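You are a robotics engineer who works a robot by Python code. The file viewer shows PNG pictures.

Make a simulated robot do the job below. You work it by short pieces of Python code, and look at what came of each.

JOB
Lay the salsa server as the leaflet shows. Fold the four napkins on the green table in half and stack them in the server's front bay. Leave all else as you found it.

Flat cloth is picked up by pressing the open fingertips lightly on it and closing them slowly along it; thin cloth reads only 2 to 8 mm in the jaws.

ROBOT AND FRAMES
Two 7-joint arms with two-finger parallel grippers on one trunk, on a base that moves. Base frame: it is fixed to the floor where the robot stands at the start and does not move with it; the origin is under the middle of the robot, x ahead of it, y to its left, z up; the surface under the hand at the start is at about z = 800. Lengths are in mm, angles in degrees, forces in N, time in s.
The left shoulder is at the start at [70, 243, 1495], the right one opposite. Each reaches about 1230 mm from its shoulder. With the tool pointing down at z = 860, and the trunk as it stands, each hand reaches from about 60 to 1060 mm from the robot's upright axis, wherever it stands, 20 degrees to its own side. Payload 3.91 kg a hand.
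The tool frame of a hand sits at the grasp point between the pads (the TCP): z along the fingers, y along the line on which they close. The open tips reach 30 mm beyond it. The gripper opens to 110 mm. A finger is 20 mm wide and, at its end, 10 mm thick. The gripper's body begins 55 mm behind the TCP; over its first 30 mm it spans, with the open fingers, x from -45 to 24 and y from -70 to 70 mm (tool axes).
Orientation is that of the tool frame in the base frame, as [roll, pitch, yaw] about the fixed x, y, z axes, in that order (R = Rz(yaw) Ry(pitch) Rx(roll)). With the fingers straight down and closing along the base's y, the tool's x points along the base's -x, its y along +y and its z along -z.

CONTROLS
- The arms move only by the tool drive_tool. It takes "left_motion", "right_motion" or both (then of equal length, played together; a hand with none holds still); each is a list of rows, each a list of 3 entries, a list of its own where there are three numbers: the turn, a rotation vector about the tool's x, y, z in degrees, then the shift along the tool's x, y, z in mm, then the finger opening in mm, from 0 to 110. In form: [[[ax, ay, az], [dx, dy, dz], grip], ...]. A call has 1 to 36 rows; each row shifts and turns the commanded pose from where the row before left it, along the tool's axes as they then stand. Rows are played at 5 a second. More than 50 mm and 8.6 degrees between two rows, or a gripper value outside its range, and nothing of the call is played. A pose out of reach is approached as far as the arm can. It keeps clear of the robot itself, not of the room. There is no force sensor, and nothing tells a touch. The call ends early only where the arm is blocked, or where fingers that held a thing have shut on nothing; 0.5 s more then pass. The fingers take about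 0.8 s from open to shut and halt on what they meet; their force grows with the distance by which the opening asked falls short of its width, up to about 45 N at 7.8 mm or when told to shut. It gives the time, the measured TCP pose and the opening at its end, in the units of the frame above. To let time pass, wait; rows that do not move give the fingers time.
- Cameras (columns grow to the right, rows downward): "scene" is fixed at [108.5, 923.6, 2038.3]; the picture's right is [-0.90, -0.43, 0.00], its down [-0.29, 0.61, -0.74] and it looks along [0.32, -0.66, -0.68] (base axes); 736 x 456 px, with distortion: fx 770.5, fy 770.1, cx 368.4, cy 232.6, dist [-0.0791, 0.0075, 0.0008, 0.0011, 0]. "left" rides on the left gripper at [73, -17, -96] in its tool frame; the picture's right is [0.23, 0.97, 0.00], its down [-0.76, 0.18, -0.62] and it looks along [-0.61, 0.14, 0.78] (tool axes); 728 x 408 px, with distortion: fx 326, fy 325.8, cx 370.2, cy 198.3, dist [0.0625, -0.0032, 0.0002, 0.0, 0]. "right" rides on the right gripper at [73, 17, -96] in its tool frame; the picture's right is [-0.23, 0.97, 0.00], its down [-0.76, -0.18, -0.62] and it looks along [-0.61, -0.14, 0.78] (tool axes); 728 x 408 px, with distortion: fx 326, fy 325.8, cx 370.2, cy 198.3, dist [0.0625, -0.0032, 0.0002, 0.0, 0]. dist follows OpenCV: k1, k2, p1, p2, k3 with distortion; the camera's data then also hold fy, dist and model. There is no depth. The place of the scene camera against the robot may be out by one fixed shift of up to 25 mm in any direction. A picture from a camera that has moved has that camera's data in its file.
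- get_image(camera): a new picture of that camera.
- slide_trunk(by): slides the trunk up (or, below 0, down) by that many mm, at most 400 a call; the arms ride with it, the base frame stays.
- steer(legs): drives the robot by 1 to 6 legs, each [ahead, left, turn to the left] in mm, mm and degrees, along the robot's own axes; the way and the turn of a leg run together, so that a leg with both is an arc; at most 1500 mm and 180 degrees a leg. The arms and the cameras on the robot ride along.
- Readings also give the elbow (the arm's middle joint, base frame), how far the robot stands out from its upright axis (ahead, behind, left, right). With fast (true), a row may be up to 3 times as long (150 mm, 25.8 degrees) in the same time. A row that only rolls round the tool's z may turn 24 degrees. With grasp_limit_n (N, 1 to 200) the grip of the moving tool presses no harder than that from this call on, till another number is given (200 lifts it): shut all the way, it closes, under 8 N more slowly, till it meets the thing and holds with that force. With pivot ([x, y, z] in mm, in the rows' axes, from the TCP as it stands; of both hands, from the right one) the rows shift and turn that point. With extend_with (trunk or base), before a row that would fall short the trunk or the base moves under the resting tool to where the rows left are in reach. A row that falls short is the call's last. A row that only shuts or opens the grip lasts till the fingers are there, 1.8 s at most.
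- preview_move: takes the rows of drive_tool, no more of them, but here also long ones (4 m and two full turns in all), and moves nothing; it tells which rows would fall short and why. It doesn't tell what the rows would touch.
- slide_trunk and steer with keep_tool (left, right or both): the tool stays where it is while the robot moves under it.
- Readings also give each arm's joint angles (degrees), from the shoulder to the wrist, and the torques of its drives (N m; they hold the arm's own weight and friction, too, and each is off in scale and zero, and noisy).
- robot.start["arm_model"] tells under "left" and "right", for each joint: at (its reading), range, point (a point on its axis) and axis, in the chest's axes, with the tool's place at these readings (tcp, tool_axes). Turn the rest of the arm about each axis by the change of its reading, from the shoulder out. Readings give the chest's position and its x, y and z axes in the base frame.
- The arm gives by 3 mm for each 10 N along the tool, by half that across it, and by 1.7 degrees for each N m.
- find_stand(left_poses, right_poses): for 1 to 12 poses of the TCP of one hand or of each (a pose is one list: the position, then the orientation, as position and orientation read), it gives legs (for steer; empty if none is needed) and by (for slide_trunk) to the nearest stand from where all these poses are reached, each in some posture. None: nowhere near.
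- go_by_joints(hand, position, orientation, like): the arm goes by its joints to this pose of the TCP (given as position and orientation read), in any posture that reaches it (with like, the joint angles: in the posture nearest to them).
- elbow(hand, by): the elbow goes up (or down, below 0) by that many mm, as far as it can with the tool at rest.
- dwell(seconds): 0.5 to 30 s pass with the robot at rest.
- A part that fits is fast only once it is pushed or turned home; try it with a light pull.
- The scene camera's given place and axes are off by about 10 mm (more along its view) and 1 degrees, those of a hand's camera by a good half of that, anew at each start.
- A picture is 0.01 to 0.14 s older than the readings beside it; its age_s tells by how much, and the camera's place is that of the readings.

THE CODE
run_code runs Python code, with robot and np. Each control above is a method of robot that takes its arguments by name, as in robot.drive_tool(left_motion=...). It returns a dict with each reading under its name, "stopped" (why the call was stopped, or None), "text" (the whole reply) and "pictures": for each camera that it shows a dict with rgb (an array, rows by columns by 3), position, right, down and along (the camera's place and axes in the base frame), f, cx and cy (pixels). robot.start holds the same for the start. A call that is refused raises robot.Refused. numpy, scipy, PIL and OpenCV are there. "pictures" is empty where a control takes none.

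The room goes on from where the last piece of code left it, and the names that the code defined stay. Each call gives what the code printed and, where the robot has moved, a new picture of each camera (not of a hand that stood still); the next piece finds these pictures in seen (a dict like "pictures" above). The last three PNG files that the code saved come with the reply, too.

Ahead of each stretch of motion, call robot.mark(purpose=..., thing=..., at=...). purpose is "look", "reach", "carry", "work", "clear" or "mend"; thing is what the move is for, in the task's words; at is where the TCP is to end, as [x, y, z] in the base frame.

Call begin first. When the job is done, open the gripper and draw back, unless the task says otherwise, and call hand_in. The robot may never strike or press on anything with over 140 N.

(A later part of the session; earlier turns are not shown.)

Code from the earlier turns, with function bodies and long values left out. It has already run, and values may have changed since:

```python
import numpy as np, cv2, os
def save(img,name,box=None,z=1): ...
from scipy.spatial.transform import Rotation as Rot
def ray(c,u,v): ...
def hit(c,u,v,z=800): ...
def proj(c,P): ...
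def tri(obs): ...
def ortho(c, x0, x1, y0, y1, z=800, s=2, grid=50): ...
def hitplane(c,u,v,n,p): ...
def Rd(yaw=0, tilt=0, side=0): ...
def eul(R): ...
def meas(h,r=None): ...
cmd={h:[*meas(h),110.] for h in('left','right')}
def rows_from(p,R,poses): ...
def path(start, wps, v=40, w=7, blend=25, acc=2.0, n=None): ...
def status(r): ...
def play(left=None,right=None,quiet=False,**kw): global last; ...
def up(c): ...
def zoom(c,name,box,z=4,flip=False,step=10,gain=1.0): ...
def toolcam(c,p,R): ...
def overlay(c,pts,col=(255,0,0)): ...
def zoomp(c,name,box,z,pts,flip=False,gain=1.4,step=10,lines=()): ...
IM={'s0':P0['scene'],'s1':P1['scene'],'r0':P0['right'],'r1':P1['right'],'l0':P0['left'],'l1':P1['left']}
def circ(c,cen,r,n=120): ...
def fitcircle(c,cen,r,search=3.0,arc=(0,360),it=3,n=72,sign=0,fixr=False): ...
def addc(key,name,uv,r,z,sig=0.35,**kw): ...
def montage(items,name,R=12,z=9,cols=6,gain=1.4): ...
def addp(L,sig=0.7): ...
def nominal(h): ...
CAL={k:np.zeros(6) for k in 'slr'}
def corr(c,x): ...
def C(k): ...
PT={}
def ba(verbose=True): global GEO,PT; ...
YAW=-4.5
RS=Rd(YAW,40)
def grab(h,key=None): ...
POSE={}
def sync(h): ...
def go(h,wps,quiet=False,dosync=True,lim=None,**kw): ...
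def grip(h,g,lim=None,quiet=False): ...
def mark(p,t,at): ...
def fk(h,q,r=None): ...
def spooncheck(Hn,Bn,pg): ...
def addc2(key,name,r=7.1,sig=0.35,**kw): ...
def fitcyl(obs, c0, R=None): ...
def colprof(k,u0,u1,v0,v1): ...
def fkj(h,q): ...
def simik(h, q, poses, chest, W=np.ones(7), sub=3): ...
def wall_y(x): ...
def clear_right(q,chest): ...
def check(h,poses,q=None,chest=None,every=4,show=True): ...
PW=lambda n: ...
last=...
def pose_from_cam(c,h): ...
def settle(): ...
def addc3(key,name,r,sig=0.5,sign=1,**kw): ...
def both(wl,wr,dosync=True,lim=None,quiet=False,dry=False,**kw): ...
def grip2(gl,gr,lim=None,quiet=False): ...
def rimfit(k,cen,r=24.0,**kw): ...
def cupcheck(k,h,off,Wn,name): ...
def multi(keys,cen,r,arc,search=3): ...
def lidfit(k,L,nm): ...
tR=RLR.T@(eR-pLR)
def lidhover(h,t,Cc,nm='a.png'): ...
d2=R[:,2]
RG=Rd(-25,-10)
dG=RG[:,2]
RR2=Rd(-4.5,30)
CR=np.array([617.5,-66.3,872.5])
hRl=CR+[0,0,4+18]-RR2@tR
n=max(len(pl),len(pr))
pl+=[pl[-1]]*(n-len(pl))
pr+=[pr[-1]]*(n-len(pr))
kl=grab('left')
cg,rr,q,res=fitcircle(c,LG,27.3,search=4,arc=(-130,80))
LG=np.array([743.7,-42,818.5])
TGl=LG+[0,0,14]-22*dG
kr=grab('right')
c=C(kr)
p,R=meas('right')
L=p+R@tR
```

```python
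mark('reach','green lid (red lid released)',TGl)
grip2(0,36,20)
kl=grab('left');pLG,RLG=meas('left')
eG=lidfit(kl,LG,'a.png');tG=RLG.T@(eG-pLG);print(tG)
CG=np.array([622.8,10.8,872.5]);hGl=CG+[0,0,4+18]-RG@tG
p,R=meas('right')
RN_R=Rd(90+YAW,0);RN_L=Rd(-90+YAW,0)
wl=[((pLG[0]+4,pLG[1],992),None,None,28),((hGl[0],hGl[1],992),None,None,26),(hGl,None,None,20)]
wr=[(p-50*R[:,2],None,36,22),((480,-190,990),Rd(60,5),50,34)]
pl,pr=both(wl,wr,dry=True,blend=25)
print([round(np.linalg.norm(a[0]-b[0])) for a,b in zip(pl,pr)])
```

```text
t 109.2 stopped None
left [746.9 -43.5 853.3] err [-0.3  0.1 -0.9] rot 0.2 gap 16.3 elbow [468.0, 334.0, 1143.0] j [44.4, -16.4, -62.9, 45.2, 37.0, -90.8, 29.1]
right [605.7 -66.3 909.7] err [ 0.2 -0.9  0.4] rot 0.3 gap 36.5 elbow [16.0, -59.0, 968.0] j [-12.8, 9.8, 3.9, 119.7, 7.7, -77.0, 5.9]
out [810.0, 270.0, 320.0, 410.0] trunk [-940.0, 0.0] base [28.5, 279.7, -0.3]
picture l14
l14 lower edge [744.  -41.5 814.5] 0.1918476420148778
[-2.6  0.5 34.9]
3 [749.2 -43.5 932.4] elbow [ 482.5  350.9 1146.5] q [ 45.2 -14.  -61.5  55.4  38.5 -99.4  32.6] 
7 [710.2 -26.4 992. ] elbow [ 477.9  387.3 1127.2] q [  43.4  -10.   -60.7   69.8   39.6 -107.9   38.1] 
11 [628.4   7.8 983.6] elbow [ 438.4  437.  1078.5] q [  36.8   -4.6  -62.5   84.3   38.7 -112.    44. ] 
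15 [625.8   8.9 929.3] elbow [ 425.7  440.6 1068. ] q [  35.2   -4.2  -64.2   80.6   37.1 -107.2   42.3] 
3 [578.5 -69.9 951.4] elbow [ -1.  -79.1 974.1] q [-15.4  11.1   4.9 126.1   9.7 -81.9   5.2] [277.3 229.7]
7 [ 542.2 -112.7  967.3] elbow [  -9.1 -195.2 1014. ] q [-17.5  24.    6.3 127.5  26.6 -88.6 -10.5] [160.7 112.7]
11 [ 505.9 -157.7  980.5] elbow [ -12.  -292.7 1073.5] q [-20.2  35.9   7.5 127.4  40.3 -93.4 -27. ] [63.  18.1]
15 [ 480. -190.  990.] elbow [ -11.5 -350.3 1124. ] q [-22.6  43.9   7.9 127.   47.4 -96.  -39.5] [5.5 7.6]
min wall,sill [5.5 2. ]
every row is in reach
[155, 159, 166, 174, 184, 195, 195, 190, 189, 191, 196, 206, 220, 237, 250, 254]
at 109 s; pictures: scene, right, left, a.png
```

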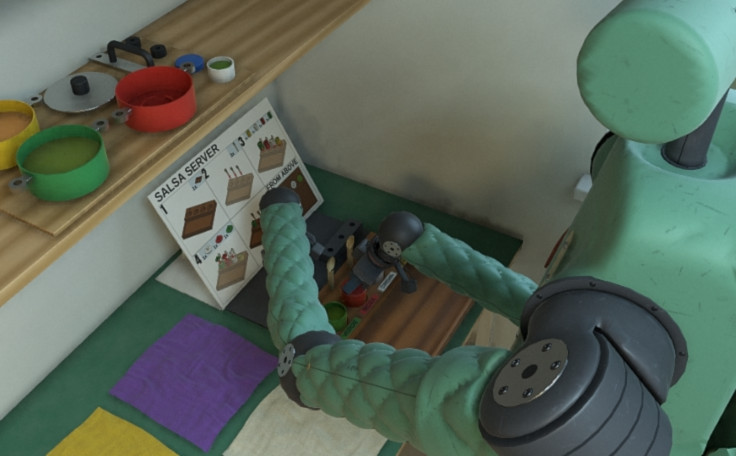

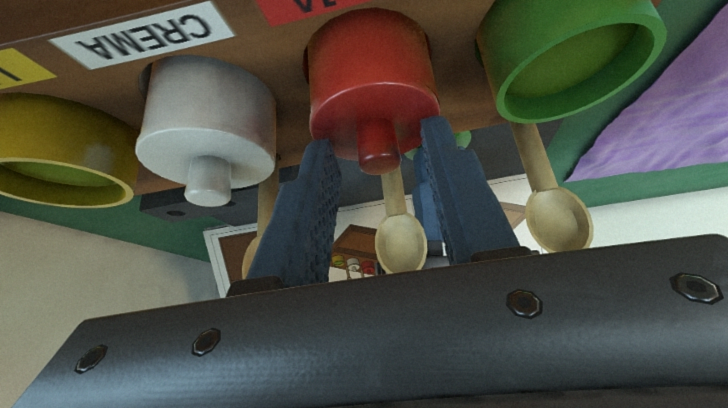

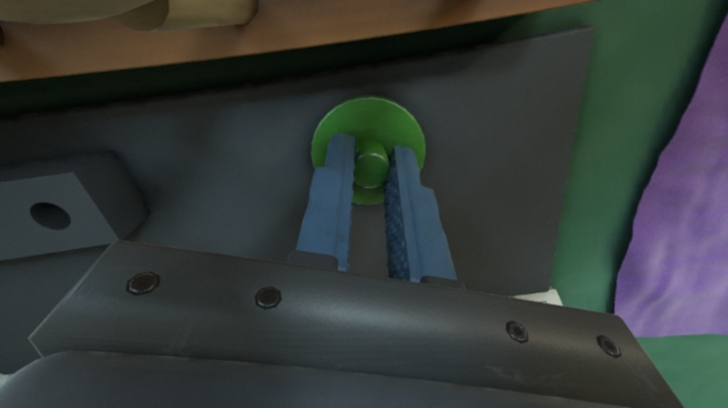

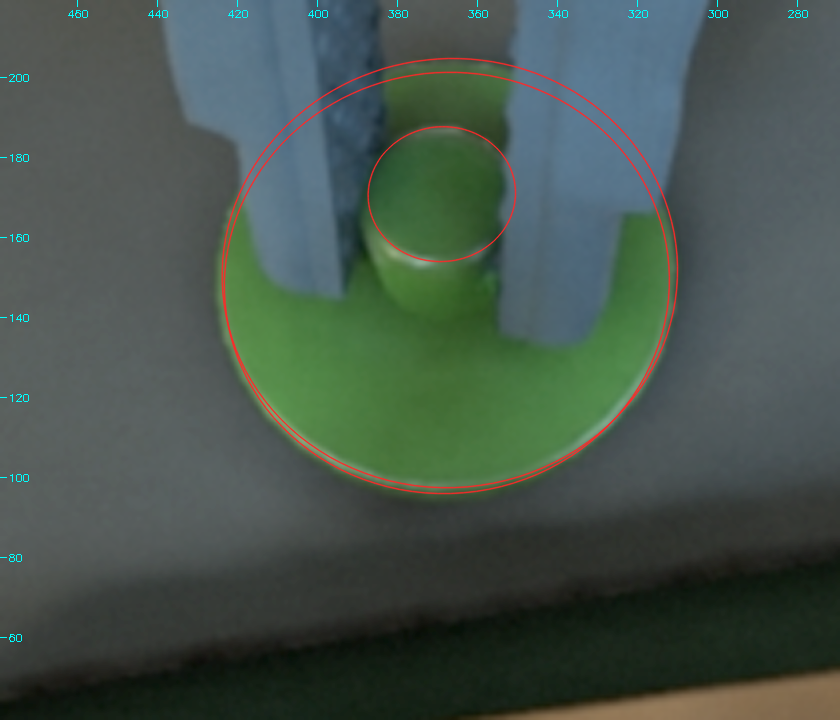

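```python
def simik2(h,q,poses,chest,sub=3,keep=205):
    q=np.array(q,float);out=[];chest=np.array(chest,float)
    def dist(q):
        pts=fkj(h,q)[3];return min(np.hypot(*(pts[3]+(pts[5]-pts[3])*u)[:2])+u*20 for u in(0,.15,.3,.5))
    for P,R,*_ in poses:
        for it in range(sub):
            t,Q,J,pts=fkj(h,q);e=np.r_[(P-chest+[-8,0,4]-t)/1000,Rot.from_matrix(R@Q.T).as_rotvec()]
            q=q+np.degrees(J.T@np.linalg.solve(J@J.T+1e-6*np.eye(6),e))
            for k in range(30):
                d=dist(q)
                if d>=keep and q[1]>-22 and abs(q[5])<114: break
                nv=np.linalg.svd(fkj(h,q)[2])[2][-1]
                f=(lambda q:dist(q)) if d<keep else (lambda q:q[1]) if q[1]<=-22 else (lambda q:-abs(q[5]))
                q=q+nv*np.sign(f(q+nv*.1)-f(q))*0.7
        out.append((q.copy(),fkj(h,q)[3][3]+chest))
    return out
def tour(h,q,start,stops,chest):
    for nm,wps,*ch in stops:
        if ch: 
            start=(start[0]+np.array(ch[0])-chest,start[1],0);chest=np.array(ch[0],float)
        ps=path(start,wps,v=40,w=8);o=simik2(h,q,ps,chest);q=o[-1][0];start=ps[-1]
        print(f'{nm:8s}',start[0],'elbow',o[-1][1].round(),'q',q.round(),np.min([clear_right(x[0],chest) for x in o],0) if h=='right' else '')
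    return q
ch=np.array(last['chest position'])
for yr in(85.5,-94.5):
    Rr=Rd(yr);print('right yaw',yr)
    bay=[((560,-195,990),Rr),((540,-195,965),Rr),((425,-190,850),Rr)]
    up_=lambda x,y:[((430,-150,950),Rr),((x,y,900),Rr),((x,y,831),Rr)]
    tour('right',last['right_joint angles'],cmd['right'],[('back',[((520,-80,980),Rd(yr/3,10))]),('beige',[((550,150,900),Rr),((550,150,831),Rr)]),('bay',[((550,150,990),Rr)]+bay),('purple',up_(835,135)),('bay',[((835,135,990),Rr)]+bay),('pink',up_(562,430)),('bay',[((562,430,990),Rr)]+bay),('yellow',up_(842,410)),('bay',[((842,410,990),Rr)]+bay)],ch)
for yl in(-94.5,85.5):
    Rr=Rd(yl);print('left yaw',yl)
    bay=[((570,5,990),Rr),((555,5,965),Rr),((440,10,850),Rr)]
    up_=lambda x,y:[((440,50,950),Rr),((x,y,900),Rr),((x,y,831),Rr)]
    tour('left',[35.2,-4.2,-64.2,80.6,37.1,-107.2,42.3],(np.array([625.8,8.9,929.]),RG,0),[('beige',[((600,100,980),Rd(-25+(yl+25)/3)),((550,350,900),Rr),((550,350,831),Rr)]),('bay',[((550,350,990),Rr)]+bay),('purple',up_(835,335)),('bay',[((835,335,990),Rr)]+bay),('pink',up_(562,630)),('bay',[((562,630,990),Rr)]+bay),('yellow',up_(842,610)),('bay',[((842,610,990),Rr)]+bay)],ch)
```

```text
right yaw 85.5
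back     [520. -80. 980.] elbow [  21. -207. 1013.] q [ -14.   26.    2.  129.   30. -102.  -12.] [151.1 103.1]
beige    [550. 150. 831.] elbow [ 163. -176.  997.] q [  3.  25. -38. 110.  22. -97. -43.] [145.9  97.9]
bay      [ 425. -190.  850.] elbow [ -40. -365. 1150.] q [-28.  47.  -4. 119.  38. -81. -62.] [-20.2  -4.1]
purple   [835. 135. 831.] elbow [ 377.  -83. 1042.] q [ 28.  14. -34.  75.  26. -92. -58.] [-21.   -5.6]
bay      [ 425. -190.  850.] elbow [ -50. -347. 1134.] q [-28.  44.  -2. 119.  37. -83. -64.] [-4.1 -4. ]
pink     [562. 430. 831.] elbow [220.  61. 968.] q [  10.   -1.  -47.   94.    7. -101.  -37.] [-1.8  2. ]
bay      [ 425. -190.  850.] elbow [  58. -461. 1265.] q [-19.  66. -25. 119.  45. -67. -45.] [-102.    12.4]
yellow   [842. 410. 831.] elbow [ 459.   85. 1093.] q [ 39.  -3. -51.  57.  28. -86. -43.] [-112.8    5.4]
bay      [ 425. -190.  850.] elbow [  24. -438. 1230.] q [-24.  61. -17. 119.  43. -71. -50.] [-82.5  12.7]
right yaw -94.5
back     [520. -80. 980.] elbow [ 35.  -1. 958.] q [ -11.    2.   10.  130.    1. -110.   22.] [295.7 248.4]
beige    [550. 150. 831.] elbow [ 54.  63. 957.] q [  -9.   -3.  -11.  110.   -5. -102.  104.] [354.7 314.2]
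bay      [ 425. -190.  850.] elbow [ 245.  280. 1038.] q [ 16. -31.  68. 119. -26. -95.  23.] [216.9 219.9]
purple   [835. 135. 831.] elbow [ 332.  208. 1039.] q [ 23. -21.  17.  75. -25. -92.  84.] [220.5 223.2]
bay      [ 425. -190.  850.] elbow [ 243.  280. 1037.] q [ 15. -31.  68. 119. -26. -95.  23.] [216.9 219.9]
pink     [562. 430. 831.] elbow [  82.  473. 1186.] q [-11. -56.  10.  94. -54. -74.  86.] [220.4 223. ]
bay      [ 425. -190.  850.] elbow [ 245.  280. 1038.] q [ 16. -31.  68. 119. -26. -95.  23.] [216.9 219.9]
yellow   [842. 410. 831.] elbow [ 369.  232. 1070.] q [ 28. -21. -10.  57. -13. -89. 114.] [220.5 223.2]
bay      [ 425. -190.  850.] elbow [ 244.  280. 1038.] q [ 15. -31.  68. 119. -26. -95.  23.] [216.9 219.9]
left yaw -94.5
beige    [550. 350. 831.] elbow [ 364.  807. 1125.] q [ 34.  37. -79. 109.  41. -82. -23.] 
bay      [440.  10. 850.] elbow [ 413.  510. 1053.] q [ 35.   4. -89.  96.  35. -92.  -4.] 
purple   [835. 335. 831.] elbow [ 491.  681. 1159.] q [ 48.  22. -74.  72.  53. -77. -45.] 
bay      [440.  10. 850.] elbow [ 425.  510. 1061.] q [ 36.   4. -91.  96.  37. -91.  -3.] 
pink     [562. 630. 831.] elbow [ 283.  971. 1271.] q [ 38.  62. -83. 109.  52. -63. -39.] 
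bay      [440.  10. 850.] elbow [ 445.  509. 1077.] q [ 39.   3. -93.  96.  39. -90.  -0.] 
yellow   [842. 610. 831.] elbow [ 440.  842. 1230.] q [ 51.  41. -79.  74.  66. -67. -60.] 
bay      [440.  10. 850.] elbow [ 463.  507. 1092.] q [ 42.   3. -96.  96.  42. -88.   2.] 
left yaw 85.5
beige    [550. 350. 831.] elbow [125. 620. 965.] q [  -1.   13.  -31.  109.   11. -101.  119.] 
bay      [440.  10. 850.] elbow [272. 481. 983.] q [  17.    0.  -70.   96.   16. -101.  158.] 
purple   [835. 335. 831.] elbow [ 425.  628. 1077.] q [ 35.  15. -50.  72.  35. -88. 124.] 
bay      [440.  10. 850.] elbow [284. 485. 986.] q [  18.    1.  -72.   96.   18. -101.  160.] 
pink     [562. 630. 831.] elbow [ 183.  935. 1167.] q [  9.  54. -45. 109.  45. -77. 128.] 
bay      [440.  10. 850.] elbow [310. 493. 996.] q [ 21.   2. -75.  96.  22. -99. 163.] 
yellow   [842. 610. 831.] elbow [ 385.  802. 1136.] q [ 35.  35. -50.  74.  49. -80. 112.] 
bay      [440.  10. 850.] elbow [ 329.  498. 1004.] q [ 24.   2. -77.  96.  24. -98. 165.]
at 109 s; pictures: none, as the robot has not moved
```

```python
def simik2(h,q,poses,chest,sub=3,keep=205):
    q=np.array(q,float);out=[];chest=np.array(chest,float);sg=1 if h=='left' else -1
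    def bad(q):
        pts=fkj(h,q)[3]
        d=min([np.hypot(*(pts[3]+(pts[5]-pts[3])*u)[:2])+u*20 for u in(0,.15,.3,.5)]+[np.hypot(*(pts[3]+(pts[1]-pts[3])*u)[:2])-u*30 for u in(.25,.5)])
        return d<keep or q[1]<-22 or abs(q[5])>114
    for P,R,*_ in poses:
        for it in range(sub):
            t,Q,J,pts=fkj(h,q);e=np.r_[(P-chest+[-8,0,4]-t)/1000,Rot.from_matrix(R@Q.T).as_rotvec()]
            q=q+np.degrees(J.T@np.linalg.solve(J@J.T+1e-6*np.eye(6),e))
            for k in range(20):
                if not bad(q): break
                nv=np.linalg.svd(fkj(h,q)[2])[2][-1]
                q=q+nv*np.sign(sg*(fkj(h,q+nv*.1)[3][3][1]-fkj(h,q)[3][3][1]))*0.7
        out.append((q.copy(),fkj(h,q)[3][3]+chest))
    return out
q0=[0.2,0.2,-7.4,102.5,-8.0,-63.3,12.9]
print(simik2('right',q0,path([np.array([726.3,-181.4,878.3]),RS,30],[(x,RS) for x in [[726,-181,936],[670,7,936],[670.4,6.8,884.8]]],v=20),[8,4,1495])[-1],'was 89,-183,956')
for yr in(-94.5,):
    Rr=Rd(yr);print('right yaw',yr)
    bay=[((560,-195,990),Rr),((540,-195,965),Rr),((425,-190,850),Rr)]
    up_=lambda x,y:[((430,-150,950),Rr),((x,y,900),Rr),((x,y,831),Rr)]
    tour('right',last['right_joint angles'],cmd['right'],[('back',[((520,-120,980),Rd(yr/3,10))]),('beige',[((550,150,900),Rr),((550,150,831),Rr)]),('bay',[((550,150,990),Rr)]+bay),('purple',up_(835,135)),('bay',[((835,135,990),Rr)]+bay),('pink',up_(562,430)),('bay',[((562,430,990),Rr)]+bay),('yellow',up_(842,410)),('bay',[((842,410,990),Rr)]+bay)],ch)
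```

```text
(array([ -1.8,  -4. , -24.9, 102.8, -23.7, -67.9,  29.9]), array([  89.4, -185.9,  956.8])) was 89,-183,956
right yaw -94.5
back     [ 520. -120.  980.] elbow [ 36. -28. 960.] q [ -11.    5.   14.  129.    4. -110.   21.] [294.5 247.3]
beige    [550. 150. 831.] elbow [ 54.  63. 957.] q [  -9.   -3.  -11.  110.   -5. -102.  104.] [315.9 281.6]
bay      [ 425. -190.  850.] elbow [ -40. -365. 1149.] q [-28.  47.  -4. 119.  38. -81. 118.] [-19.5  -4.2]
purple   [835. 135. 831.] elbow [ 377.  -83. 1042.] q [ 28.  14. -34.  75.  26. -92. 122.] [-20.1  -5.6]
bay      [ 425. -190.  850.] elbow [ -50. -346. 1133.] q [-28.  44.  -2. 119.  37. -83. 116.] [-3.4 -4.1]
pink     [562. 430. 831.] elbow [220.  62. 968.] q [  10.   -1.  -47.   94.    7. -101.  143.] [-1.   2.2]
bay      [ 425. -190.  850.] elbow [  58. -460. 1264.] q [-19.  66. -25. 119.  45. -67. 135.] [-101.6   12.2]
yellow   [842. 410. 831.] elbow [ 459.   85. 1093.] q [ 39.  -3. -51.  57.  28. -86. 137.] [-112.5    5.1]
bay      [ 425. -190.  850.] elbow [  23. -437. 1229.] q [-24.  61. -17. 119.  43. -71. 130.] [-82.   12.6]
at 109 s; pictures: none, as the robot has not moved
```

```python
def RN(sgn,tilt=0,yaw=YAW):
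    # fingers close along the table's forward axis; sgn=+1: camera on the left side, -1: on the right; tilt leans the fingers forward
    return Rot.from_euler('z',yaw,degrees=True).as_matrix()@Rot.from_euler('y',-tilt,degrees=True).as_matrix()@Rd(-90*sgn)
def plan(h,sgn,q,start,bases,dy):
    print(h,sgn,bases)
    R0_,R1_=RN(sgn,0),RN(sgn,25)
    chs=lambda b:np.array([b[0]+12,b[1],1495.])
    bb,b1,b2=bases
    st=[]
    for nm,x,y,b in(('beige',550,150,b1),('purple',835,135,b1),('pink',562,430,b2),('yellow',842,410,b2)):
        y+=dy;sh=np.array([b[0]-bb[0],b[1]-bb[1],0])
        st+=[('pre',[((x-30,y,920),RN(sgn,15))][:0]+[(np.array([500,-195+dy+30,950])+sh,RN(sgn,20))],chs(b)),(nm,[((x,y,900),RN(sgn,5)),((x,y,831),R0_)]),('lift',[((x-10,y,985),R1_),(np.array([530,-195+dy+(40 if sh.any() else 0),985])+sh,R1_)]),('bay',[((530,-195+dy,965),R1_),((415,-190+dy,850),RN(sgn,35))],chs(bb))]
    tour(h,q,start,st,np.array(last['chest position']))
st=(np.array([540,-120,960.]),Rd(-4.5,30),0);q=simik2('right',last['right_joint angles'],path(cmd['right'],[(st[0],st[1])]),last['chest position'])[-1][0]
for sgn in(1,-1):
    for bases in([(28,280),(28,280),(28,280)],[(28,280),(28,280),(28,550)]):
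        plan('right',sgn,q,st,bases,0)
```

```text
right 1 [(28, 280), (28, 280), (28, 280)]
pre      [ 500. -165.  950.] elbow [ 19.  73. 962.] q [-13.  -6.  30. 128.  10. -96.  67.] [247.1 216.6]
beige    [550. 150. 831.] elbow [ 52.  72. 957.] q [  -9.   -3.  -10.  111.   -5. -102.  103.] [256.6 260.1]
lift     [ 530. -195.  985.] elbow [ -29. -138.  999.] q [-19.  17.  20. 128.  24. -88.  90.] [216.7 168.7]
bay      [ 415. -190.  850.] elbow [-186.  -60. 1047.] q [-37.   9.  21. 122.  25. -55.  80.] [217.8 171.1]
pre      [ 500. -165.  950.] elbow [ -52. -112.  998.] q [-21.  15.  17. 128.  21. -90.  90.] [219.6 175.8]
purple   [835. 135. 831.] elbow [ 333.   54. 1006.] q [ 21.  -1.  -9.  75.   2. -96. 104.] [243.6 195.6]
lift     [ 530. -195.  985.] elbow [ -31. -148. 1004.] q [-19.  19.  19. 128.  24. -87.  91.] [206.7 158.7]
bay      [ 415. -190.  850.] elbow [-188.  -69. 1050.] q [-37.  10.  21. 122.  25. -55.  81.] [209.1 161.1]
pre      [ 500. -165.  950.] elbow [ -54. -122. 1001.] q [-22.  16.  16. 128.  21. -89.  92.] [219.6 175.4]
pink     [562. 430. 831.] elbow [168. 117. 964.] q [   4.   -6.  -39.   94.   -2. -101.  133.] [235.9 187.9]
lift     [ 530. -195.  985.] elbow [ -30. -354. 1144.] q [-27.  46.   6. 128.  32. -73. 118.] [0.3 7.1]
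bay      [ 415. -190.  850.] elbow [-175. -271. 1145.] q [-43.  34.   7. 122.  16. -45. 114.] [ 2.9 22.6]
pre      [ 500. -165.  950.] elbow [ -41. -335. 1128.] q [-27.  43.   3. 128.  30. -76. 119.] [18.6 16.8]
yellow   [842. 410. 831.] elbow [ 417.  136. 1066.] q [ 33.  -8. -35.  58.  12. -89. 129.] [22.4  7.8]
lift     [ 530. -195.  985.] elbow [ -17. -388. 1180.] q [-27.  51.   3. 128.  33. -70. 123.] [-32.8   0.6]
bay      [ 415. -190.  850.] elbow [-160. -306. 1167.] q [-44.  39.   4. 122.  13. -44. 122.] [-30.1  49. ]
right 1 [(28, 280), (28, 280), (28, 550)]
pre      [ 500. -165.  950.] elbow [ 19.  73. 962.] q [-13.  -6.  30. 128.  10. -96.  67.] [247.1 216.6]
beige    [550. 150. 831.] elbow [ 52.  72. 957.] q [  -9.   -3.  -10.  111.   -5. -102.  103.] [256.6 260.1]
lift     [ 530. -195.  985.] elbow [ -29. -138.  999.] q [-19.  17.  20. 128.  24. -88.  90.] [216.7 168.7]
bay      [ 415. -190.  850.] elbow [-186.  -60. 1047.] q [-37.   9.  21. 122.  25. -55.  80.] [217.8 171.1]
pre      [ 500. -165.  950.] elbow [ -52. -112.  998.] q [-21.  15.  17. 128.  21. -90.  90.] [219.6 175.8]
purple   [835. 135. 831.] elbow [ 333.   54. 1006.] q [ 21.  -1.  -9.  75.   2. -96. 104.] [243.6 195.6]
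lift     [ 530. -195.  985.] elbow [ -31. -148. 1004.] q [-19.  19.  19. 128.  24. -87.  91.] [206.7 158.7]
bay      [ 415. -190.  850.] elbow [-188.  -69. 1050.] q [-37.  10.  21. 122.  25. -55.  81.] [209.1 161.1]
pre      [500. 105. 950.] elbow [ -54.  148. 1001.] q [-22.  16.  16. 128.  21. -89.  92.] [489.6 443.7]
pink     [562. 430. 831.] elbow [ 70. 322. 955.] q [  -7.   -1.  -13.  109.   -3. -102.  107.] [505. 457.]
lift     [530. 115. 985.] elbow [ -34.  120. 1005.] q [-20.  19.  14. 130.  22. -87.  96.] [474.6 426.6]
bay      [ 415. -190.  850.] elbow [-192.  -91. 1058.] q [-38.  12.  19. 122.  24. -54.  84.] [194.8 146.8]
pre      [500. 105. 950.] elbow [ -58.  126. 1010.] q [-23.  18.  15. 128.  22. -88.  94.] [478.7 430.7]
yellow   [842. 410. 831.] elbow [ 344.  310. 1011.] q [ 22.   0. -12.  74.   5. -96. 106.] [480.8 432.8]
lift     [530. 115. 985.] elbow [ -35.  104. 1012.] q [-20.  21.  13. 130.  22. -86.  98.] [457.9 409.9]
bay      [ 415. -190.  850.] elbow [-194. -107. 1064.] q [-39.  14.  18. 122.  24. -53.  87.] [178.4 130.4]
right -1 [(28, 280), (28, 280), (28, 280)]
pre      [ 500. -165.  950.] elbow [ -10. -397. 1189.] q [-27.  53.  -3. 128.  31. -71. -52.] [-41.   13.3]
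beige    [550. 150. 831.] elbow [ 151. -161.  993.] q [  2.  24. -35. 111.  21. -98. -45.] [-36.5   0.5]
lift     [ 530. -195.  985.] elbow [  20. -442. 1253.] q [-27.  62.  -3. 128.  33. -63. -46.] [-84.2   0.7]
bay      [ 415. -190.  850.] elbow [-122. -365. 1209.] q [-44.  48.  -2. 122.   7. -42. -44.] [-81.3  58.3]
pre      [ 500. -165.  950.] elbow [  14. -427. 1227.] q [-26.  59.  -8. 128.  32. -67. -46.] [-69.4  59.4]
purple   [835. 135. 831.] elbow [ 384.  -97. 1053.] q [ 29.  17. -38.  75.  30. -90. -56.] [-64.9   2.8]
lift     [ 530. -195.  985.] elbow [  41. -461. 1287.] q [-26.  67.  -6. 128.  33. -60. -41.] [-101.7    8.1]
bay      [ 415. -190.  850.] elbow [-100. -391. 1230.] q [-44.  53.  -5. 122.   4. -42. -37.] [-98.8  58.9]
pre      [ 500. -165.  950.] elbow [  36. -446. 1257.] q [-24.  64. -12. 128.  32. -65. -41.] [-87.4  61. ]
pink     [562. 430. 831.] elbow [244.  41. 973.] q [  12.    3.  -51.   94.   12. -100.  -33.] [-82.3   1. ]
lift     [ 530. -195.  985.] elbow [  88. -487. 1353.] q [-20.  76. -18. 128.  32. -55. -31.] [-124.9    2.9]
bay      [ 415. -190.  850.] elbow [ -29. -445. 1282.] q [-40.  64. -15. 122.  -4. -41. -18.] [-122.3   63.5]
pre      [ 500. -165.  950.] elbow [  81. -474. 1313.] q [-17.  72. -23. 128.  32. -60. -32.] [-113.4   67.7]
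yellow   [842. 410. 831.] elbow [ 452.   92. 1086.] q [ 38.  -3. -49.  58.  26. -87. -44.] [-107.     8.8]
lift     [ 530. -195.  985.] elbow [ 110. -493. 1379.] q [-13.  80. -27. 128.  31. -53. -27.] [-130.3   18.6]
bay      [ 415. -190.  850.] elbow [  26. -469. 1315.] q [-33.  71. -27. 122.  -9. -42.  -6.] [-128.3   68.7]
right -1 [(28, 280), (28, 280), (28, 550)]
pre      [ 500. -165.  950.] elbow [ -10. -397. 1189.] q [-27.  53.  -3. 128.  31. -71. -52.] [-41.   13.3]
beige    [550. 150. 831.] elbow [ 151. -161.  993.] q [  2.  24. -35. 111.  21. -98. -45.] [-36.5   0.5]
lift     [ 530. -195.  985.] elbow [  20. -442. 1253.] q [-27.  62.  -3. 128.  33. -63. -46.] [-84.2   0.7]
bay      [ 415. -190.  850.] elbow [-122. -365. 1209.] q [-44.  48.  -2. 122.   7. -42. -44.] [-81.3  58.3]
pre      [ 500. -165.  950.] elbow [  14. -427. 1227.] q [-26.  59.  -8. 128.  32. -67. -46.] [-69.4  59.4]
purple   [835. 135. 831.] elbow [ 384.  -97. 1053.] q [ 29.  17. -38.  75.  30. -90. -56.] [-64.9   2.8]
lift     [ 530. -195.  985.] elbow [  41. -461. 1287.] q [-26.  67.  -6. 128.  33. -60. -41.] [-101.7    8.1]
bay      [ 415. -190.  850.] elbow [-100. -391. 1230.] q [-44.  53.  -5. 122.   4. -42. -37.] [-98.8  58.9]
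pre      [500. 105. 950.] elbow [  36. -176. 1257.] q [-24.  64. -12. 128.  32. -65. -41.] [182.6 220.4]
pink     [562. 430. 831.] elbow [ 189.   88. 1007.] q [  7.  26. -41. 109.  24. -96. -41.] [187.4 210.5]
lift     [530. 115. 985.] elbow [  70. -191. 1282.] q [-18.  68. -17. 130.  30. -63. -35.] [169.4 209.2]
bay      [ 415. -190.  850.] elbow [ -59. -425. 1261.] q [-42.  59. -10. 122.  -1. -41. -26.] [-110.9   61.1]
pre      [500. 105. 950.] elbow [  65. -195. 1293.] q [-21.  69. -18. 128.  32. -61. -36.] [164.5 233.5]
yellow   [842. 410. 831.] elbow [ 402.  161. 1068.] q [ 32.  18. -43.  74.  34. -89. -53.] [170.3 209.7]
lift     [530. 115. 985.] elbow [  88. -201. 1306.] q [-15.  71. -22. 130.  29. -61. -32.] [160.2 211.4]
bay      [ 415. -190.  850.] elbow [ -22. -449. 1287.] q [-39.  65. -17. 122.  -5. -42. -17.] [-119.9   64.3]
at 109 s; pictures: none, as the robot has not moved
```

```python
tG=np.array([-2.6,0.1,34.9]);hGl=CG+[0,0,4+18]-RG@tG
p,R=meas('right')
wl=[((pLG[0]+4,pLG[1],990),None,None,28),((hGl[0],hGl[1],990),None,None,26),(hGl,None,None,20)]
wr=[(p-50*R[:,2],None,36,22),((500,-170,955),RN(1,20),50,34)]
pl,pr=both(wl,wr,dry=True,blend=25,w=7.8)
print([round(np.linalg.norm(a[0]-b[0])) for a,b in zip(pl,pr)])
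for bases in([(28,380)]*3,[(0,380)]*3,[(28,430)]*3):
    sh=np.array([bases[0][0]-28,bases[0][1]-280,0])
    plan('right',1,check('right',pr,show=False),(pr[-1][0],pr[-1][1],0),bases,0)
```

```text
3 [749.2 -43.5 931.2] elbow [ 482.2  350.7 1146.4] q [ 45.2 -14.  -61.5  55.3  38.5 -99.3  32.5] 
7 [710.6 -26.5 990. ] elbow [ 477.7  387.1 1127. ] q [  43.3  -10.   -60.8   69.6   39.5 -107.7   38. ] 
11 [629.1   7.9 982.4] elbow [ 438.4  437.1 1078.5] q [  36.8   -4.6  -62.6   84.2   38.7 -111.9   43.9] 
15 [625.9   9.2 929.3] elbow [ 425.8  440.9 1068. ] q [  35.2   -4.2  -64.2   80.6   37.1 -107.2   42.3] 
3 [576.2 -71.1 952.4] elbow [ -1.7 -53.1 969.5] q [-15.3   8.2   6.5 126.4   7.7 -82.5   9.4] [303.2 255.9]
7 [ 548.4 -106.8  953.9] elbow [  3.8  36.4 962.3] q [-14.4  -2.   16.8 127.7   5.3 -87.6  25.9] [315.2 297.6]
11 [ 520.7 -143.   954.5] elbow [ 38.3 111.  963.6] q [-10.5 -10.6  28.  128.3   3.7 -93.3  42.4] [275.7 285.3]
15 [ 500. -170.  955.] elbow [ 78.  151.1 968.1] q [ -6.  -15.5  37.1 128.3   2.8 -97.9  55.1] [242.2 258.7]
min wall,sill [242.2 240. ]
every row is in reach
[156, 162, 170, 176, 184, 193, 192, 185, 180, 179, 182, 188, 197, 208, 217, 221]
min wall,sill [242.2 240. ]
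right 1 [(28, 380), (28, 380), (28, 380)]
pre      [ 500. -165.  950.] elbow [ 44. 110. 958.] q [-10.   0.  38. 122.  17. -97.  63.] [247.1 257.7]
beige    [550. 150. 831.] elbow [ 47. 172. 958.] q [ -10.   -4.    1.  112.   -4. -102.   92.] [256.6 266.6]
lift     [ 530. -195.  985.] elbow [  4. -21. 986.] q [-15.  15.  31. 121.  28. -90.  77.] [219.2 218. ]
bay      [ 415. -190.  850.] elbow [-133.   72. 1012.] q [-29.   4.  36. 116.  35. -62.  62.] [217.9 173.2]
pre      [ 500. -165.  950.] elbow [-22.   3. 985.] q [-18.  12.  29. 122.  25. -92.  77.] [219.6 176.4]
purple   [835. 135. 831.] elbow [ 327.  130. 1003.] q [ 20.   1.  -1.  76.   1. -97.  95.] [253.4 242.5]
lift     [ 530. -195.  985.] elbow [ -2. -32. 991.] q [-15.  16.  31. 121.  29. -89.  78.] [219.2 214.7]
bay      [ 415. -190.  850.] elbow [-139.   62. 1016.] q [-30.   6.  35. 116.  36. -61.  63.] [217.9 173.2]
pre      [ 500. -165.  950.] elbow [-28.  -8. 990.] q [-18.  14.  29. 122.  26. -91.  78.] [219.6 176.4]
pink     [562. 430. 831.] elbow [121. 189. 957.] q [  -2.   -4.  -30.  102.   -4. -102.  123.] [256.8 241.8]
lift     [ 530. -195.  985.] elbow [ -55. -210. 1109.] q [-27.  38.  20. 121.  39. -74. 100.] [143.3 105.5]
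bay      [ 415. -190.  850.] elbow [-187. -118. 1114.] q [-42.  27.  21. 116.  34. -47.  89.] [146.  107.3]
pre      [ 500. -165.  950.] elbow [ -71. -190. 1099.] q [-29.  36.  17. 122.  36. -77. 101.] [161.9 120.3]
yellow   [842. 410. 831.] elbow [ 386.  187. 1037.] q [ 28.  -4. -28.  66.  10. -93. 122.] [163.8 121.2]
lift     [ 530. -195.  985.] elbow [ -55. -241. 1139.] q [-29.  43.  18. 121.  40. -71. 104.] [112.3  90.5]
bay      [ 415. -190.  850.] elbow [-185. -150. 1135.] q [-43.  31.  19. 116.  33. -44.  95.] [114.8  91.8]
min wall,sill [242.2 240. ]
right 1 [(0, 380), (0, 380), (0, 380)]
pre      [ 500. -165.  950.] elbow [ 40. 104. 956.] q [ -7.   1.  36. 120.  15. -97.  63.] [247.1 256.9]
beige    [550. 150. 831.] elbow [ 47. 173. 956.] q [  -7.   -4.    2.  109.   -4. -102.   92.] [256.6 265.7]
lift     [ 530. -195.  985.] elbow [  7. -18. 981.] q [-11.  15.  30. 119.  26. -91.  76.] [219.2 218.7]
bay      [ 415. -190.  850.] elbow [-134.   71.  999.] q [-26.   5.  35. 115.  34. -64.  63.] [217.9 173.2]
pre      [ 500. -165.  950.] elbow [-19.   5. 978.] q [-14.  12.  28. 120.  23. -93.  77.] [219.6 176.4]
purple   [835. 135. 831.] elbow [ 327.  134. 1016.] q [ 24.   0.  -0.  71.   0. -95.  95.] [253.4 243. ]
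lift     [ 530. -195.  985.] elbow [  2. -29. 984.] q [-12.  16.  30. 119.  27. -90.  77.] [219.2 215.6]
bay      [ 415. -190.  850.] elbow [-139.   61. 1003.] q [-27.   6.  34. 115.  34. -63.  64.] [217.9 173.2]
pre      [ 500. -165.  950.] elbow [-24.  -5. 982.] q [-15.  13.  28. 120.  24. -92.  78.] [219.6 176.4]
pink     [562. 430. 831.] elbow [114. 201. 959.] q [   0.   -5.  -28.   99.   -4. -102.  122.] [256.8 242.4]
lift     [ 530. -195.  985.] elbow [ -52. -190. 1081.] q [-22.  36.  19. 119.  37. -78.  97.] [163.8 118.4]
bay      [ 415. -190.  850.] elbow [-190. -102. 1086.] q [-37.  25.  21. 115.  34. -50.  87.] [166.4 120.7]
pre      [ 500. -165.  950.] elbow [ -70. -170. 1072.] q [-24.  33.  17. 120.  35. -81.  98.] [181.9 135.1]
yellow   [842. 410. 831.] elbow [ 379.  203. 1053.] q [ 31.  -5. -26.  61.   9. -91. 120.] [184.1 137. ]
lift     [ 530. -195.  985.] elbow [ -55. -218. 1106.] q [-24.  40.  17. 119.  39. -75. 101.] [135.6  97. ]
bay      [ 415. -190.  850.] elbow [-190. -131. 1105.] q [-39.  28.  19. 115.  33. -48.  91.] [138.2  98.8]
min wall,sill [242.2 240. ]
right 1 [(28, 430), (28, 430), (28, 430)]
pre      [ 500. -165.  950.] elbow [ 54. 125. 959.] q [ -8.   4.  41. 118.  20. -97.  61.] [247.1 259.3]
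beige    [550. 150. 831.] elbow [ 51. 222. 957.] q [ -10.   -4.    7.  112.   -3. -102.   86.] [256.6 268.2]
lift     [ 530. -195.  985.] elbow [ 27.  28. 983.] q [-12.  15.  37. 117.  29. -91.  71.] [219.2 232.5]
bay      [ 415. -190.  850.] elbow [-98. 124. 996.] q [-25.   4.  42. 113.  38. -66.  55.] [217.9 173.2]
pre      [ 500. -165.  950.] elbow [ -0.  51. 981.] q [-15.  12.  35. 118.  26. -93.  71.] [219.6 176.4]
purple   [835. 135. 831.] elbow [ 328.  166. 1004.] q [ 20.   2.   3.  76.   1. -97.  91.] [253.4 254.6]
lift     [ 530. -195.  985.] elbow [ 20.  17. 987.] q [-13.  16.  36. 117.  30. -91.  72.] [219.2 229.7]
bay      [ 415. -190.  850.] elbow [-105.  114. 1000.] q [-26.   5.  41. 113.  39. -65.  56.] [217.9 173.2]
pre      [ 500. -165.  950.] elbow [ -7.  41. 985.] q [-16.  13.  34. 118.  27. -92.  73.] [219.6 176.4]
pink     [562. 430. 831.] elbow [100. 232. 956.] q [  -4.   -3.  -24.  104.   -5. -102.  118.] [256.8 253.9]
lift     [ 530. -195.  985.] elbow [ -51. -138. 1089.] q [-25.  35.  26. 117.  41. -76.  92.] [215.2 170.4]
bay      [ 415. -190.  850.] elbow [-176.  -42. 1090.] q [-39.  23.  27. 113.  41. -50.  78.] [217.8 172.7]
pre      [ 500. -165.  950.] elbow [ -69. -119. 1082.] q [-27.  33.  23. 118.  38. -79.  93.] [219.6 176.3]
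yellow   [842. 410. 831.] elbow [ 372.  218. 1027.] q [ 26.  -2. -24.  69.   9. -94. 118.] [234.7 188.3]
lift     [ 530. -195.  985.] elbow [ -56. -167. 1116.] q [-28.  39.  24. 117.  43. -73.  95.] [186.3 148.3]
bay      [ 415. -190.  850.] elbow [-179.  -73. 1111.] q [-41.  27.  25. 113.  41. -47.  82.] [188.8 150.1]
at 109 s; pictures: scene
```

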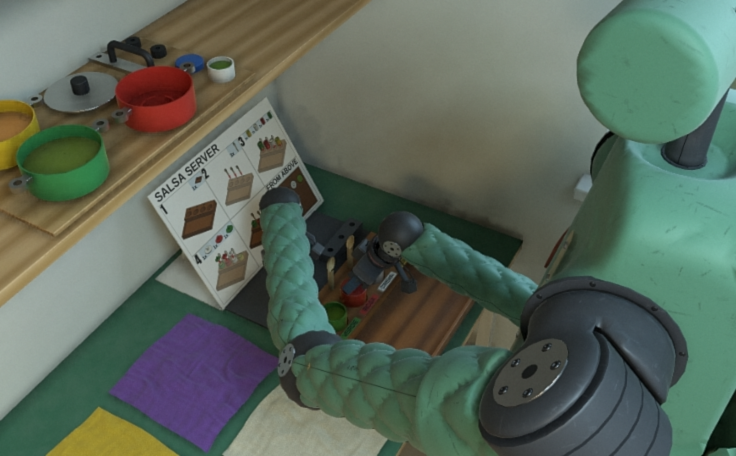

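```python
mark('carry','green lid',hGl-[0,0,18])
play(left=pl,right=pr)
L,le,ce=lidhover('left',tG,CG)
kr=grab('right')
print(rimfit('r32',CG,r=24.1)[0],rimfit('r31',CG,r=24.1)[0])
```

```text
t 112.8 stopped None
left [625.8   9.2 929.7] err [-0.1 -0.   0.4] rot 0.2 gap 16.3 elbow [492.0, 473.0, 1123.0] j [45.6, -1.0, -76.9, 80.1, 51.2, -99.2, 50.3]
right [ 499.4 -169.8  954.4] err [-0.6  0.2 -0.6] rot 0.1 gap 49.4 elbow [29.0, 83.0, 959.0] j [-10.8, -7.1, 30.5, 127.9, 8.6, -96.7, 65.3]
out [680.0, 270.0, 310.0, 500.0] trunk [-940.0, 0.0] base [28.5, 279.8, -0.3]
picture l15
lid [622.8  10.8 894.9] fit [622.4  11.  890.9] 0.1994798599274592 cup [624.8  10.  872.5] 0.2433957002235374 shift [ 2.3 -1. ]
picture r33
r32 rim [622.8  10.3 872.5] 24.1 0.07 scaled [622.7  10.3 872.5]
r31 rim [623.1  10.5 872.5] 24.18 0.07 scaled [622.7  10.3 872.8]
[622.7  10.3 872.5] [622.7  10.3 872.8]
at 113 s; pictures: scene, right, left, a.png
```

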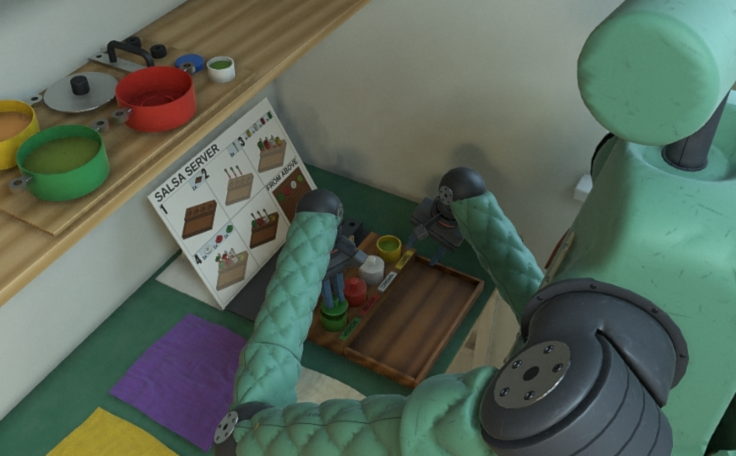

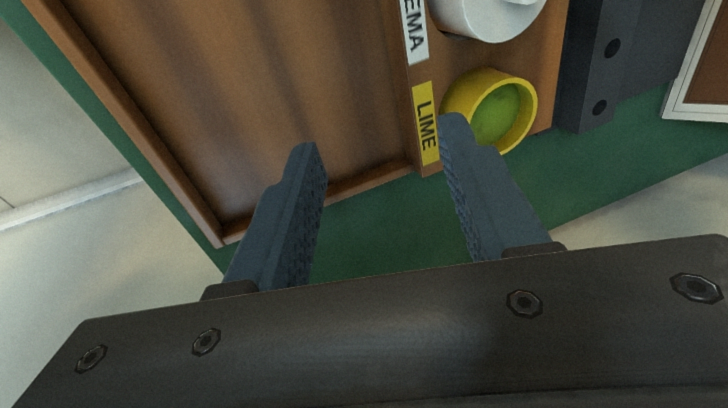

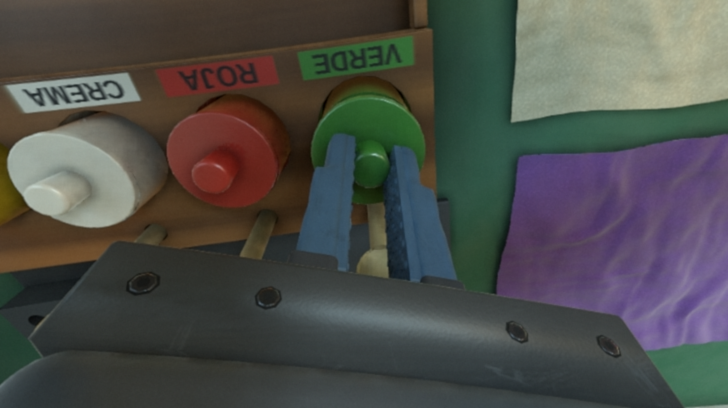

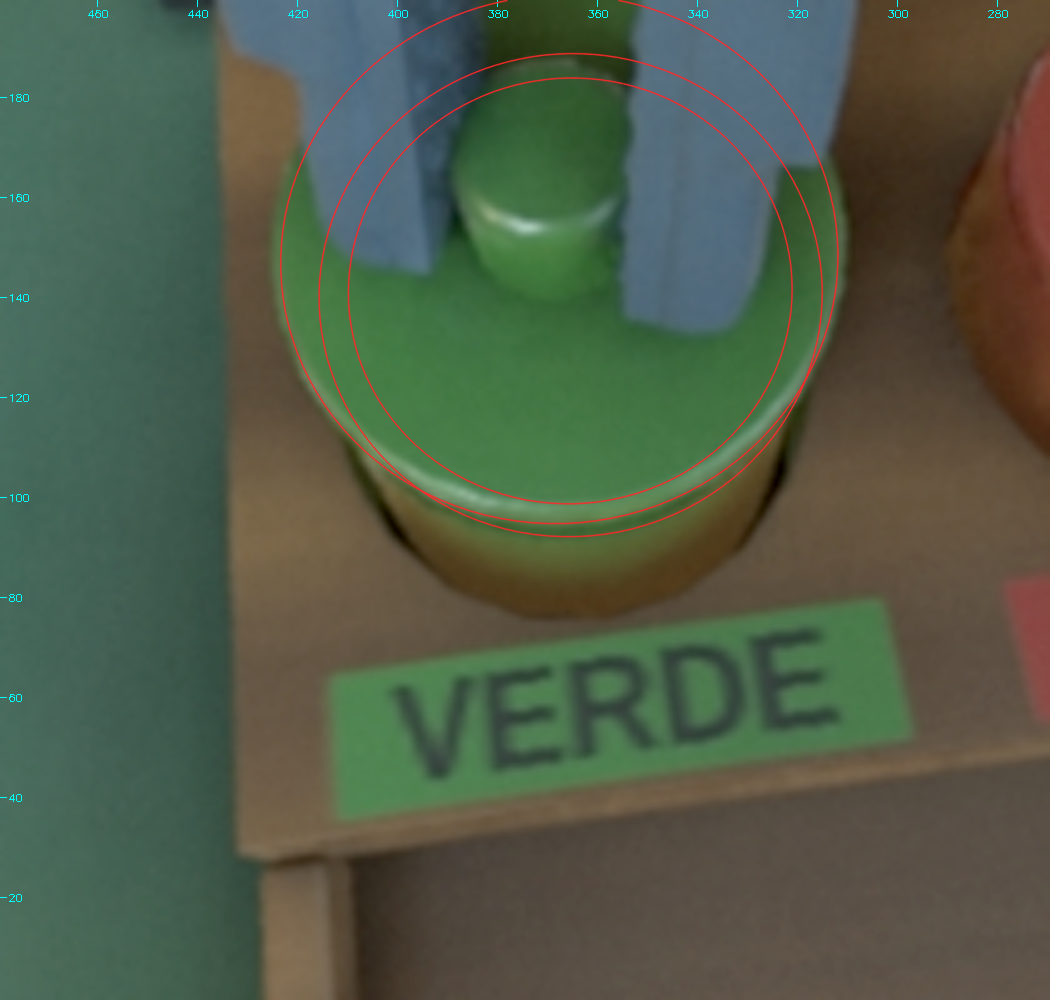

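```python
c=C('l15')
a,rr,_,res=fitcircle(c,(616.3,-66.5,876.5),27.3,search=3,arc=(-120,60));print(a,rr,res)
w,rr,_,res=fitcircle(c,PT['W1'],29.5,search=3,arc=(110,210),fixr=True);print(w,PT['W1'],res)
bias=np.clip(((a[:2]-[616.3,-66.5])+(w-PT['W1'])[:2])/2,-1.5,1.5);sh=np.array([622.7,10.3])+bias-(L[:2]+le[:2])/2;print(bias,sh)
p=meas('left')[0]
go('left',[(p+np.r_[sh,-6],None,None,6),(p+np.r_[sh,-19.2],None,None,6)],blend=2)
k=grab('left');c=C(k);p,R=meas('left');L=p+R@tG;print(L)
zoomp(c,'a.png',(270,30,480,220),5,[],True,lines=[circ(c,L,27.3)],step=20)
ks=grab('scene');zoom(IM[ks],'b.png',(290,225,420,345),7,gain=1.4)
```

```text
[617.2 -66.  876.5] 27.268242286575454 0.13068661254258274
[624.   10.9 841.4] [623.   10.7 841.4] 0.13348956142498025
[1.  0.4] [ 1.1 -0.3]
t 114.2 stopped None
left [627.3   9.6 910.8] err [0.4 0.7 0.3] rot 0.2 gap 16.3 elbow [487.0, 471.0, 1118.0] j [44.9, -1.2, -77.3, 78.4, 50.5, -97.7, 49.4]
right [ 499.7 -169.2  954.6] err [-0.3  0.8 -0.4] rot 0.2 gap 49.4 elbow [29.0, 83.0, 959.0] j [-10.7, -7.1, 30.4, 127.9, 8.6, -96.8, 65.2]
out [690.0, 270.0, 310.0, 500.0] trunk [-940.0, 0.0] base [28.5, 279.7, -0.3]
picture l16
[624.3  11.2 876. ]
picture s4
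at 114 s; pictures: scene, left, a.png, b.png
```

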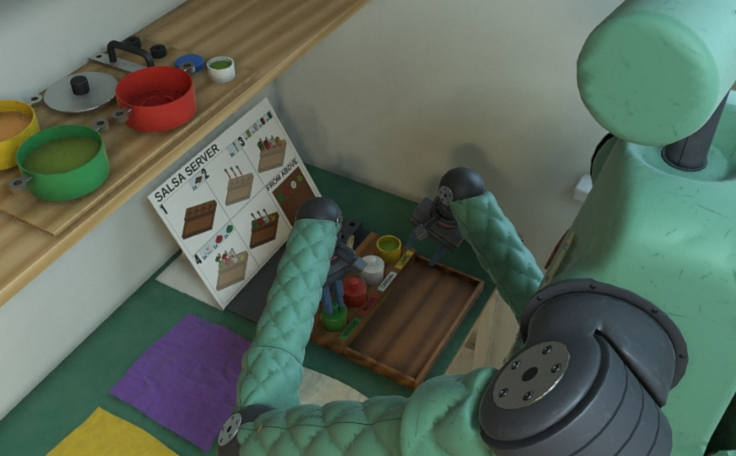

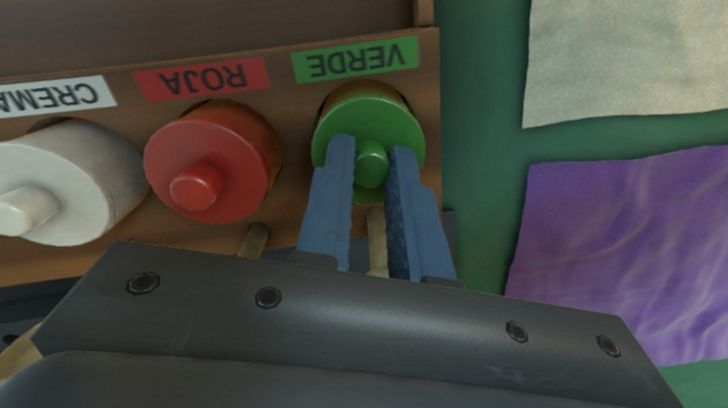

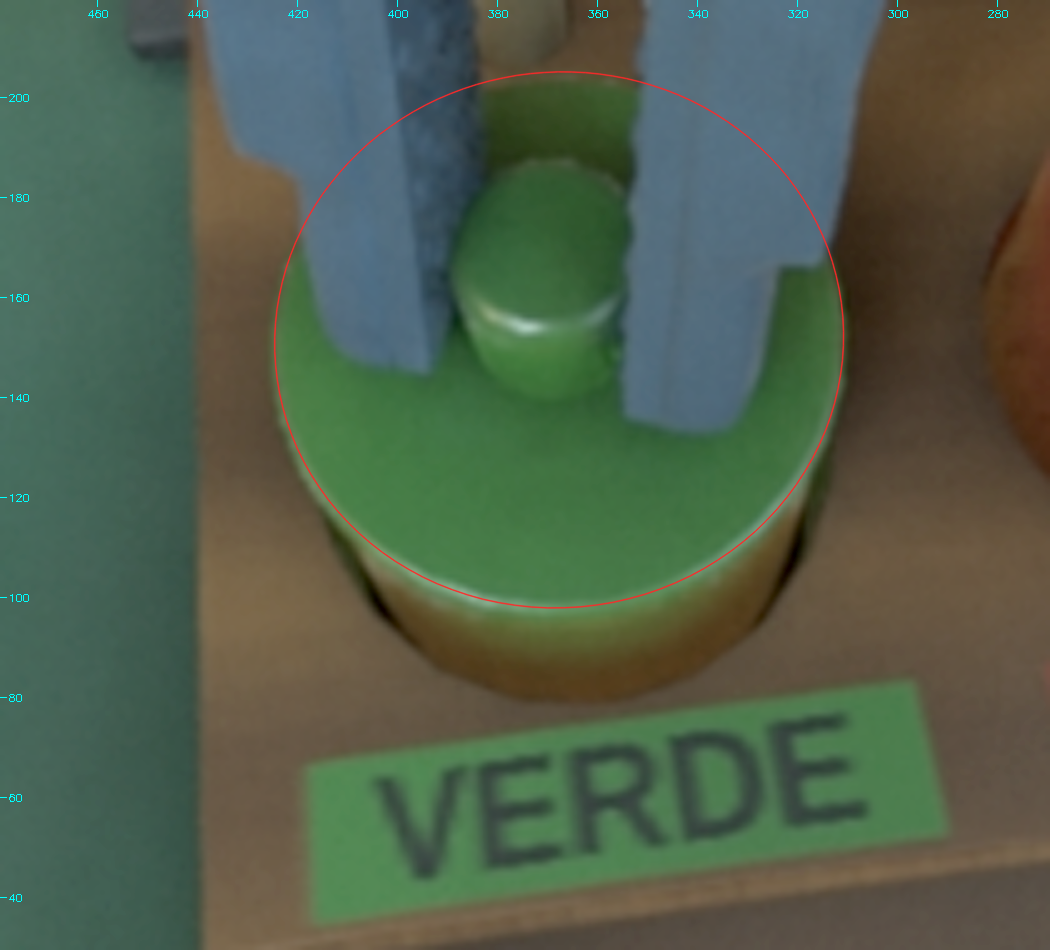

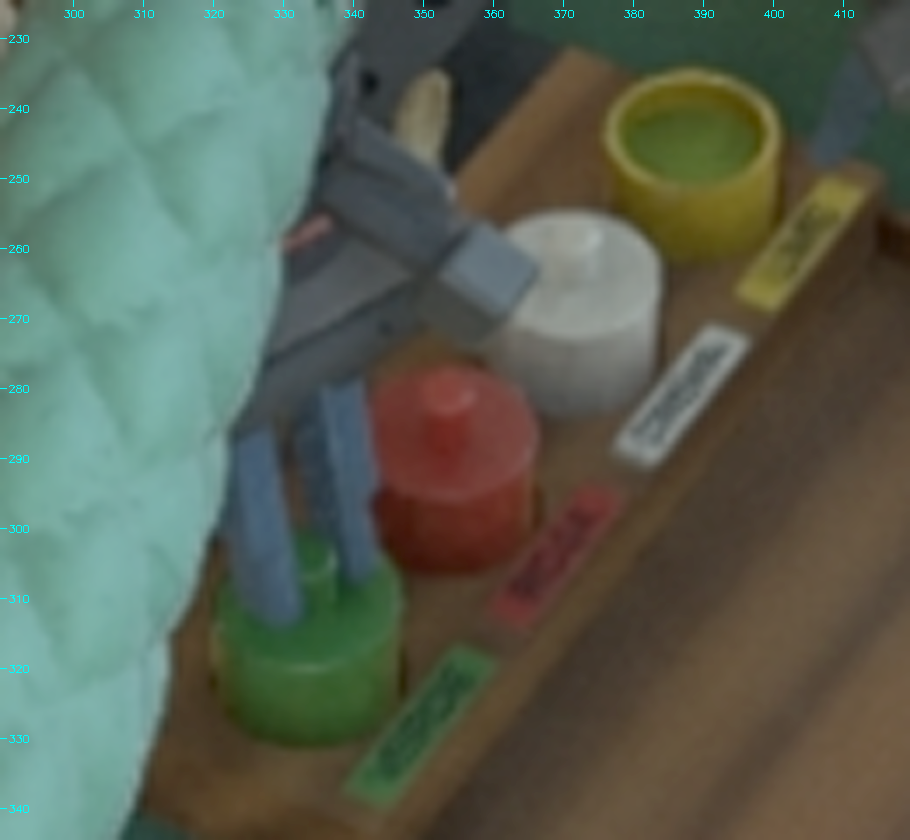

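```python
def bodymask(c,gap,h):
    # mask of the gripper in a hand picture
    t=corr(nominal(h),CAL[h]);m=np.zeros(c['rgb'].shape[:2],np.uint8)
    for sg in(-1,1):
        P=[(x,sg*(gap/2+d),z) for x in(-12,12) for d in(-2,18) for z in(32,-55)]
        cv2.fillConvexPoly(m,cv2.convexHull(proj(t,P).astype(np.int32)),1)
    e=proj(t,[(25,y,-53) for y in np.linspace(-75,75,9)]);e=e[np.argsort(e[:,0])]
    cv2.fillPoly(m,[np.vstack([e,[[e[-1,0],500],[e[0,0],500]]]).astype(np.int32)],1)
    return m
def composite(keys,box,z=802.5,s=1.6,grid=50):
    out=None
    for k in keys:
        c=dict(C(k));im=c['rgb'].copy();v=np.full(im.shape,255,np.uint8)
        if k[0]!='s':
            gap=POSE[k][1] if k in POSE else 110;v[bodymask(c,gap,k[0])>0]=0
        a=ortho(c,*box,z,s,0);c['rgb']=v;m=ortho(c,*box,z,s,0)[...,0]>250
        if out is None: out=np.zeros_like(a);done=np.zeros(m.shape,bool)
        out[m&~done]=a[m&~done];done|=m
    return out
def gridimg(im,box,s,grid=50,lines=()):
    x0,x1,y0,y1=box;ov=im.copy()
    for x in range(int(np.ceil(x0/grid))*grid,int(x1)+1,grid): r=int(round((x1-x)*s));cv2.line(ov,(0,r),(im.shape[1],r),(255,255,255),1)
    for y in range(int(np.ceil(y0/grid))*grid,int(y1)+1,grid): r=int(round((y1-y)*s));cv2.line(ov,(r,0),(r,im.shape[0]),(255,255,255),1)
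    im=cv2.addWeighted(im,0.8,ov,0.2,0)
    for x in range(int(np.ceil(x0/grid))*grid,int(x1)+1,grid): cv2.putText(im,str(x),(2,int(round((x1-x)*s))-2),0,0.4,(0,255,255),1)
    for y in range(int(np.ceil(y0/grid))*grid,int(y1)+1,grid): cv2.putText(im,str(y),(int(round((y1-y)*s))+2,12),0,0.4,(0,255,255),1)
    for ln in lines:
        q=np.array([[(y1-p[1])*s,(x1-p[0])*s] for p in ln]);cv2.polylines(im,[np.round(q*8).astype(np.int32)],False,(255,30,30),1,cv2.LINE_AA,3)
    return im
box=(390,1010,70,710)
NAP=composite(['l16','l15','l2','l1','l3','l0','l8'],box,s=2);save(gridimg(NAP,box,2),'a.png')
zoom(IM['r33'],'b.png',(180,150,340,270),6,gain=1.6)
zoom(IM['r0'],'c.png',(390,60,510,150),8,gain=1.8)
```

```text
at 114 s; pictures: a.png, b.png, c.png
```

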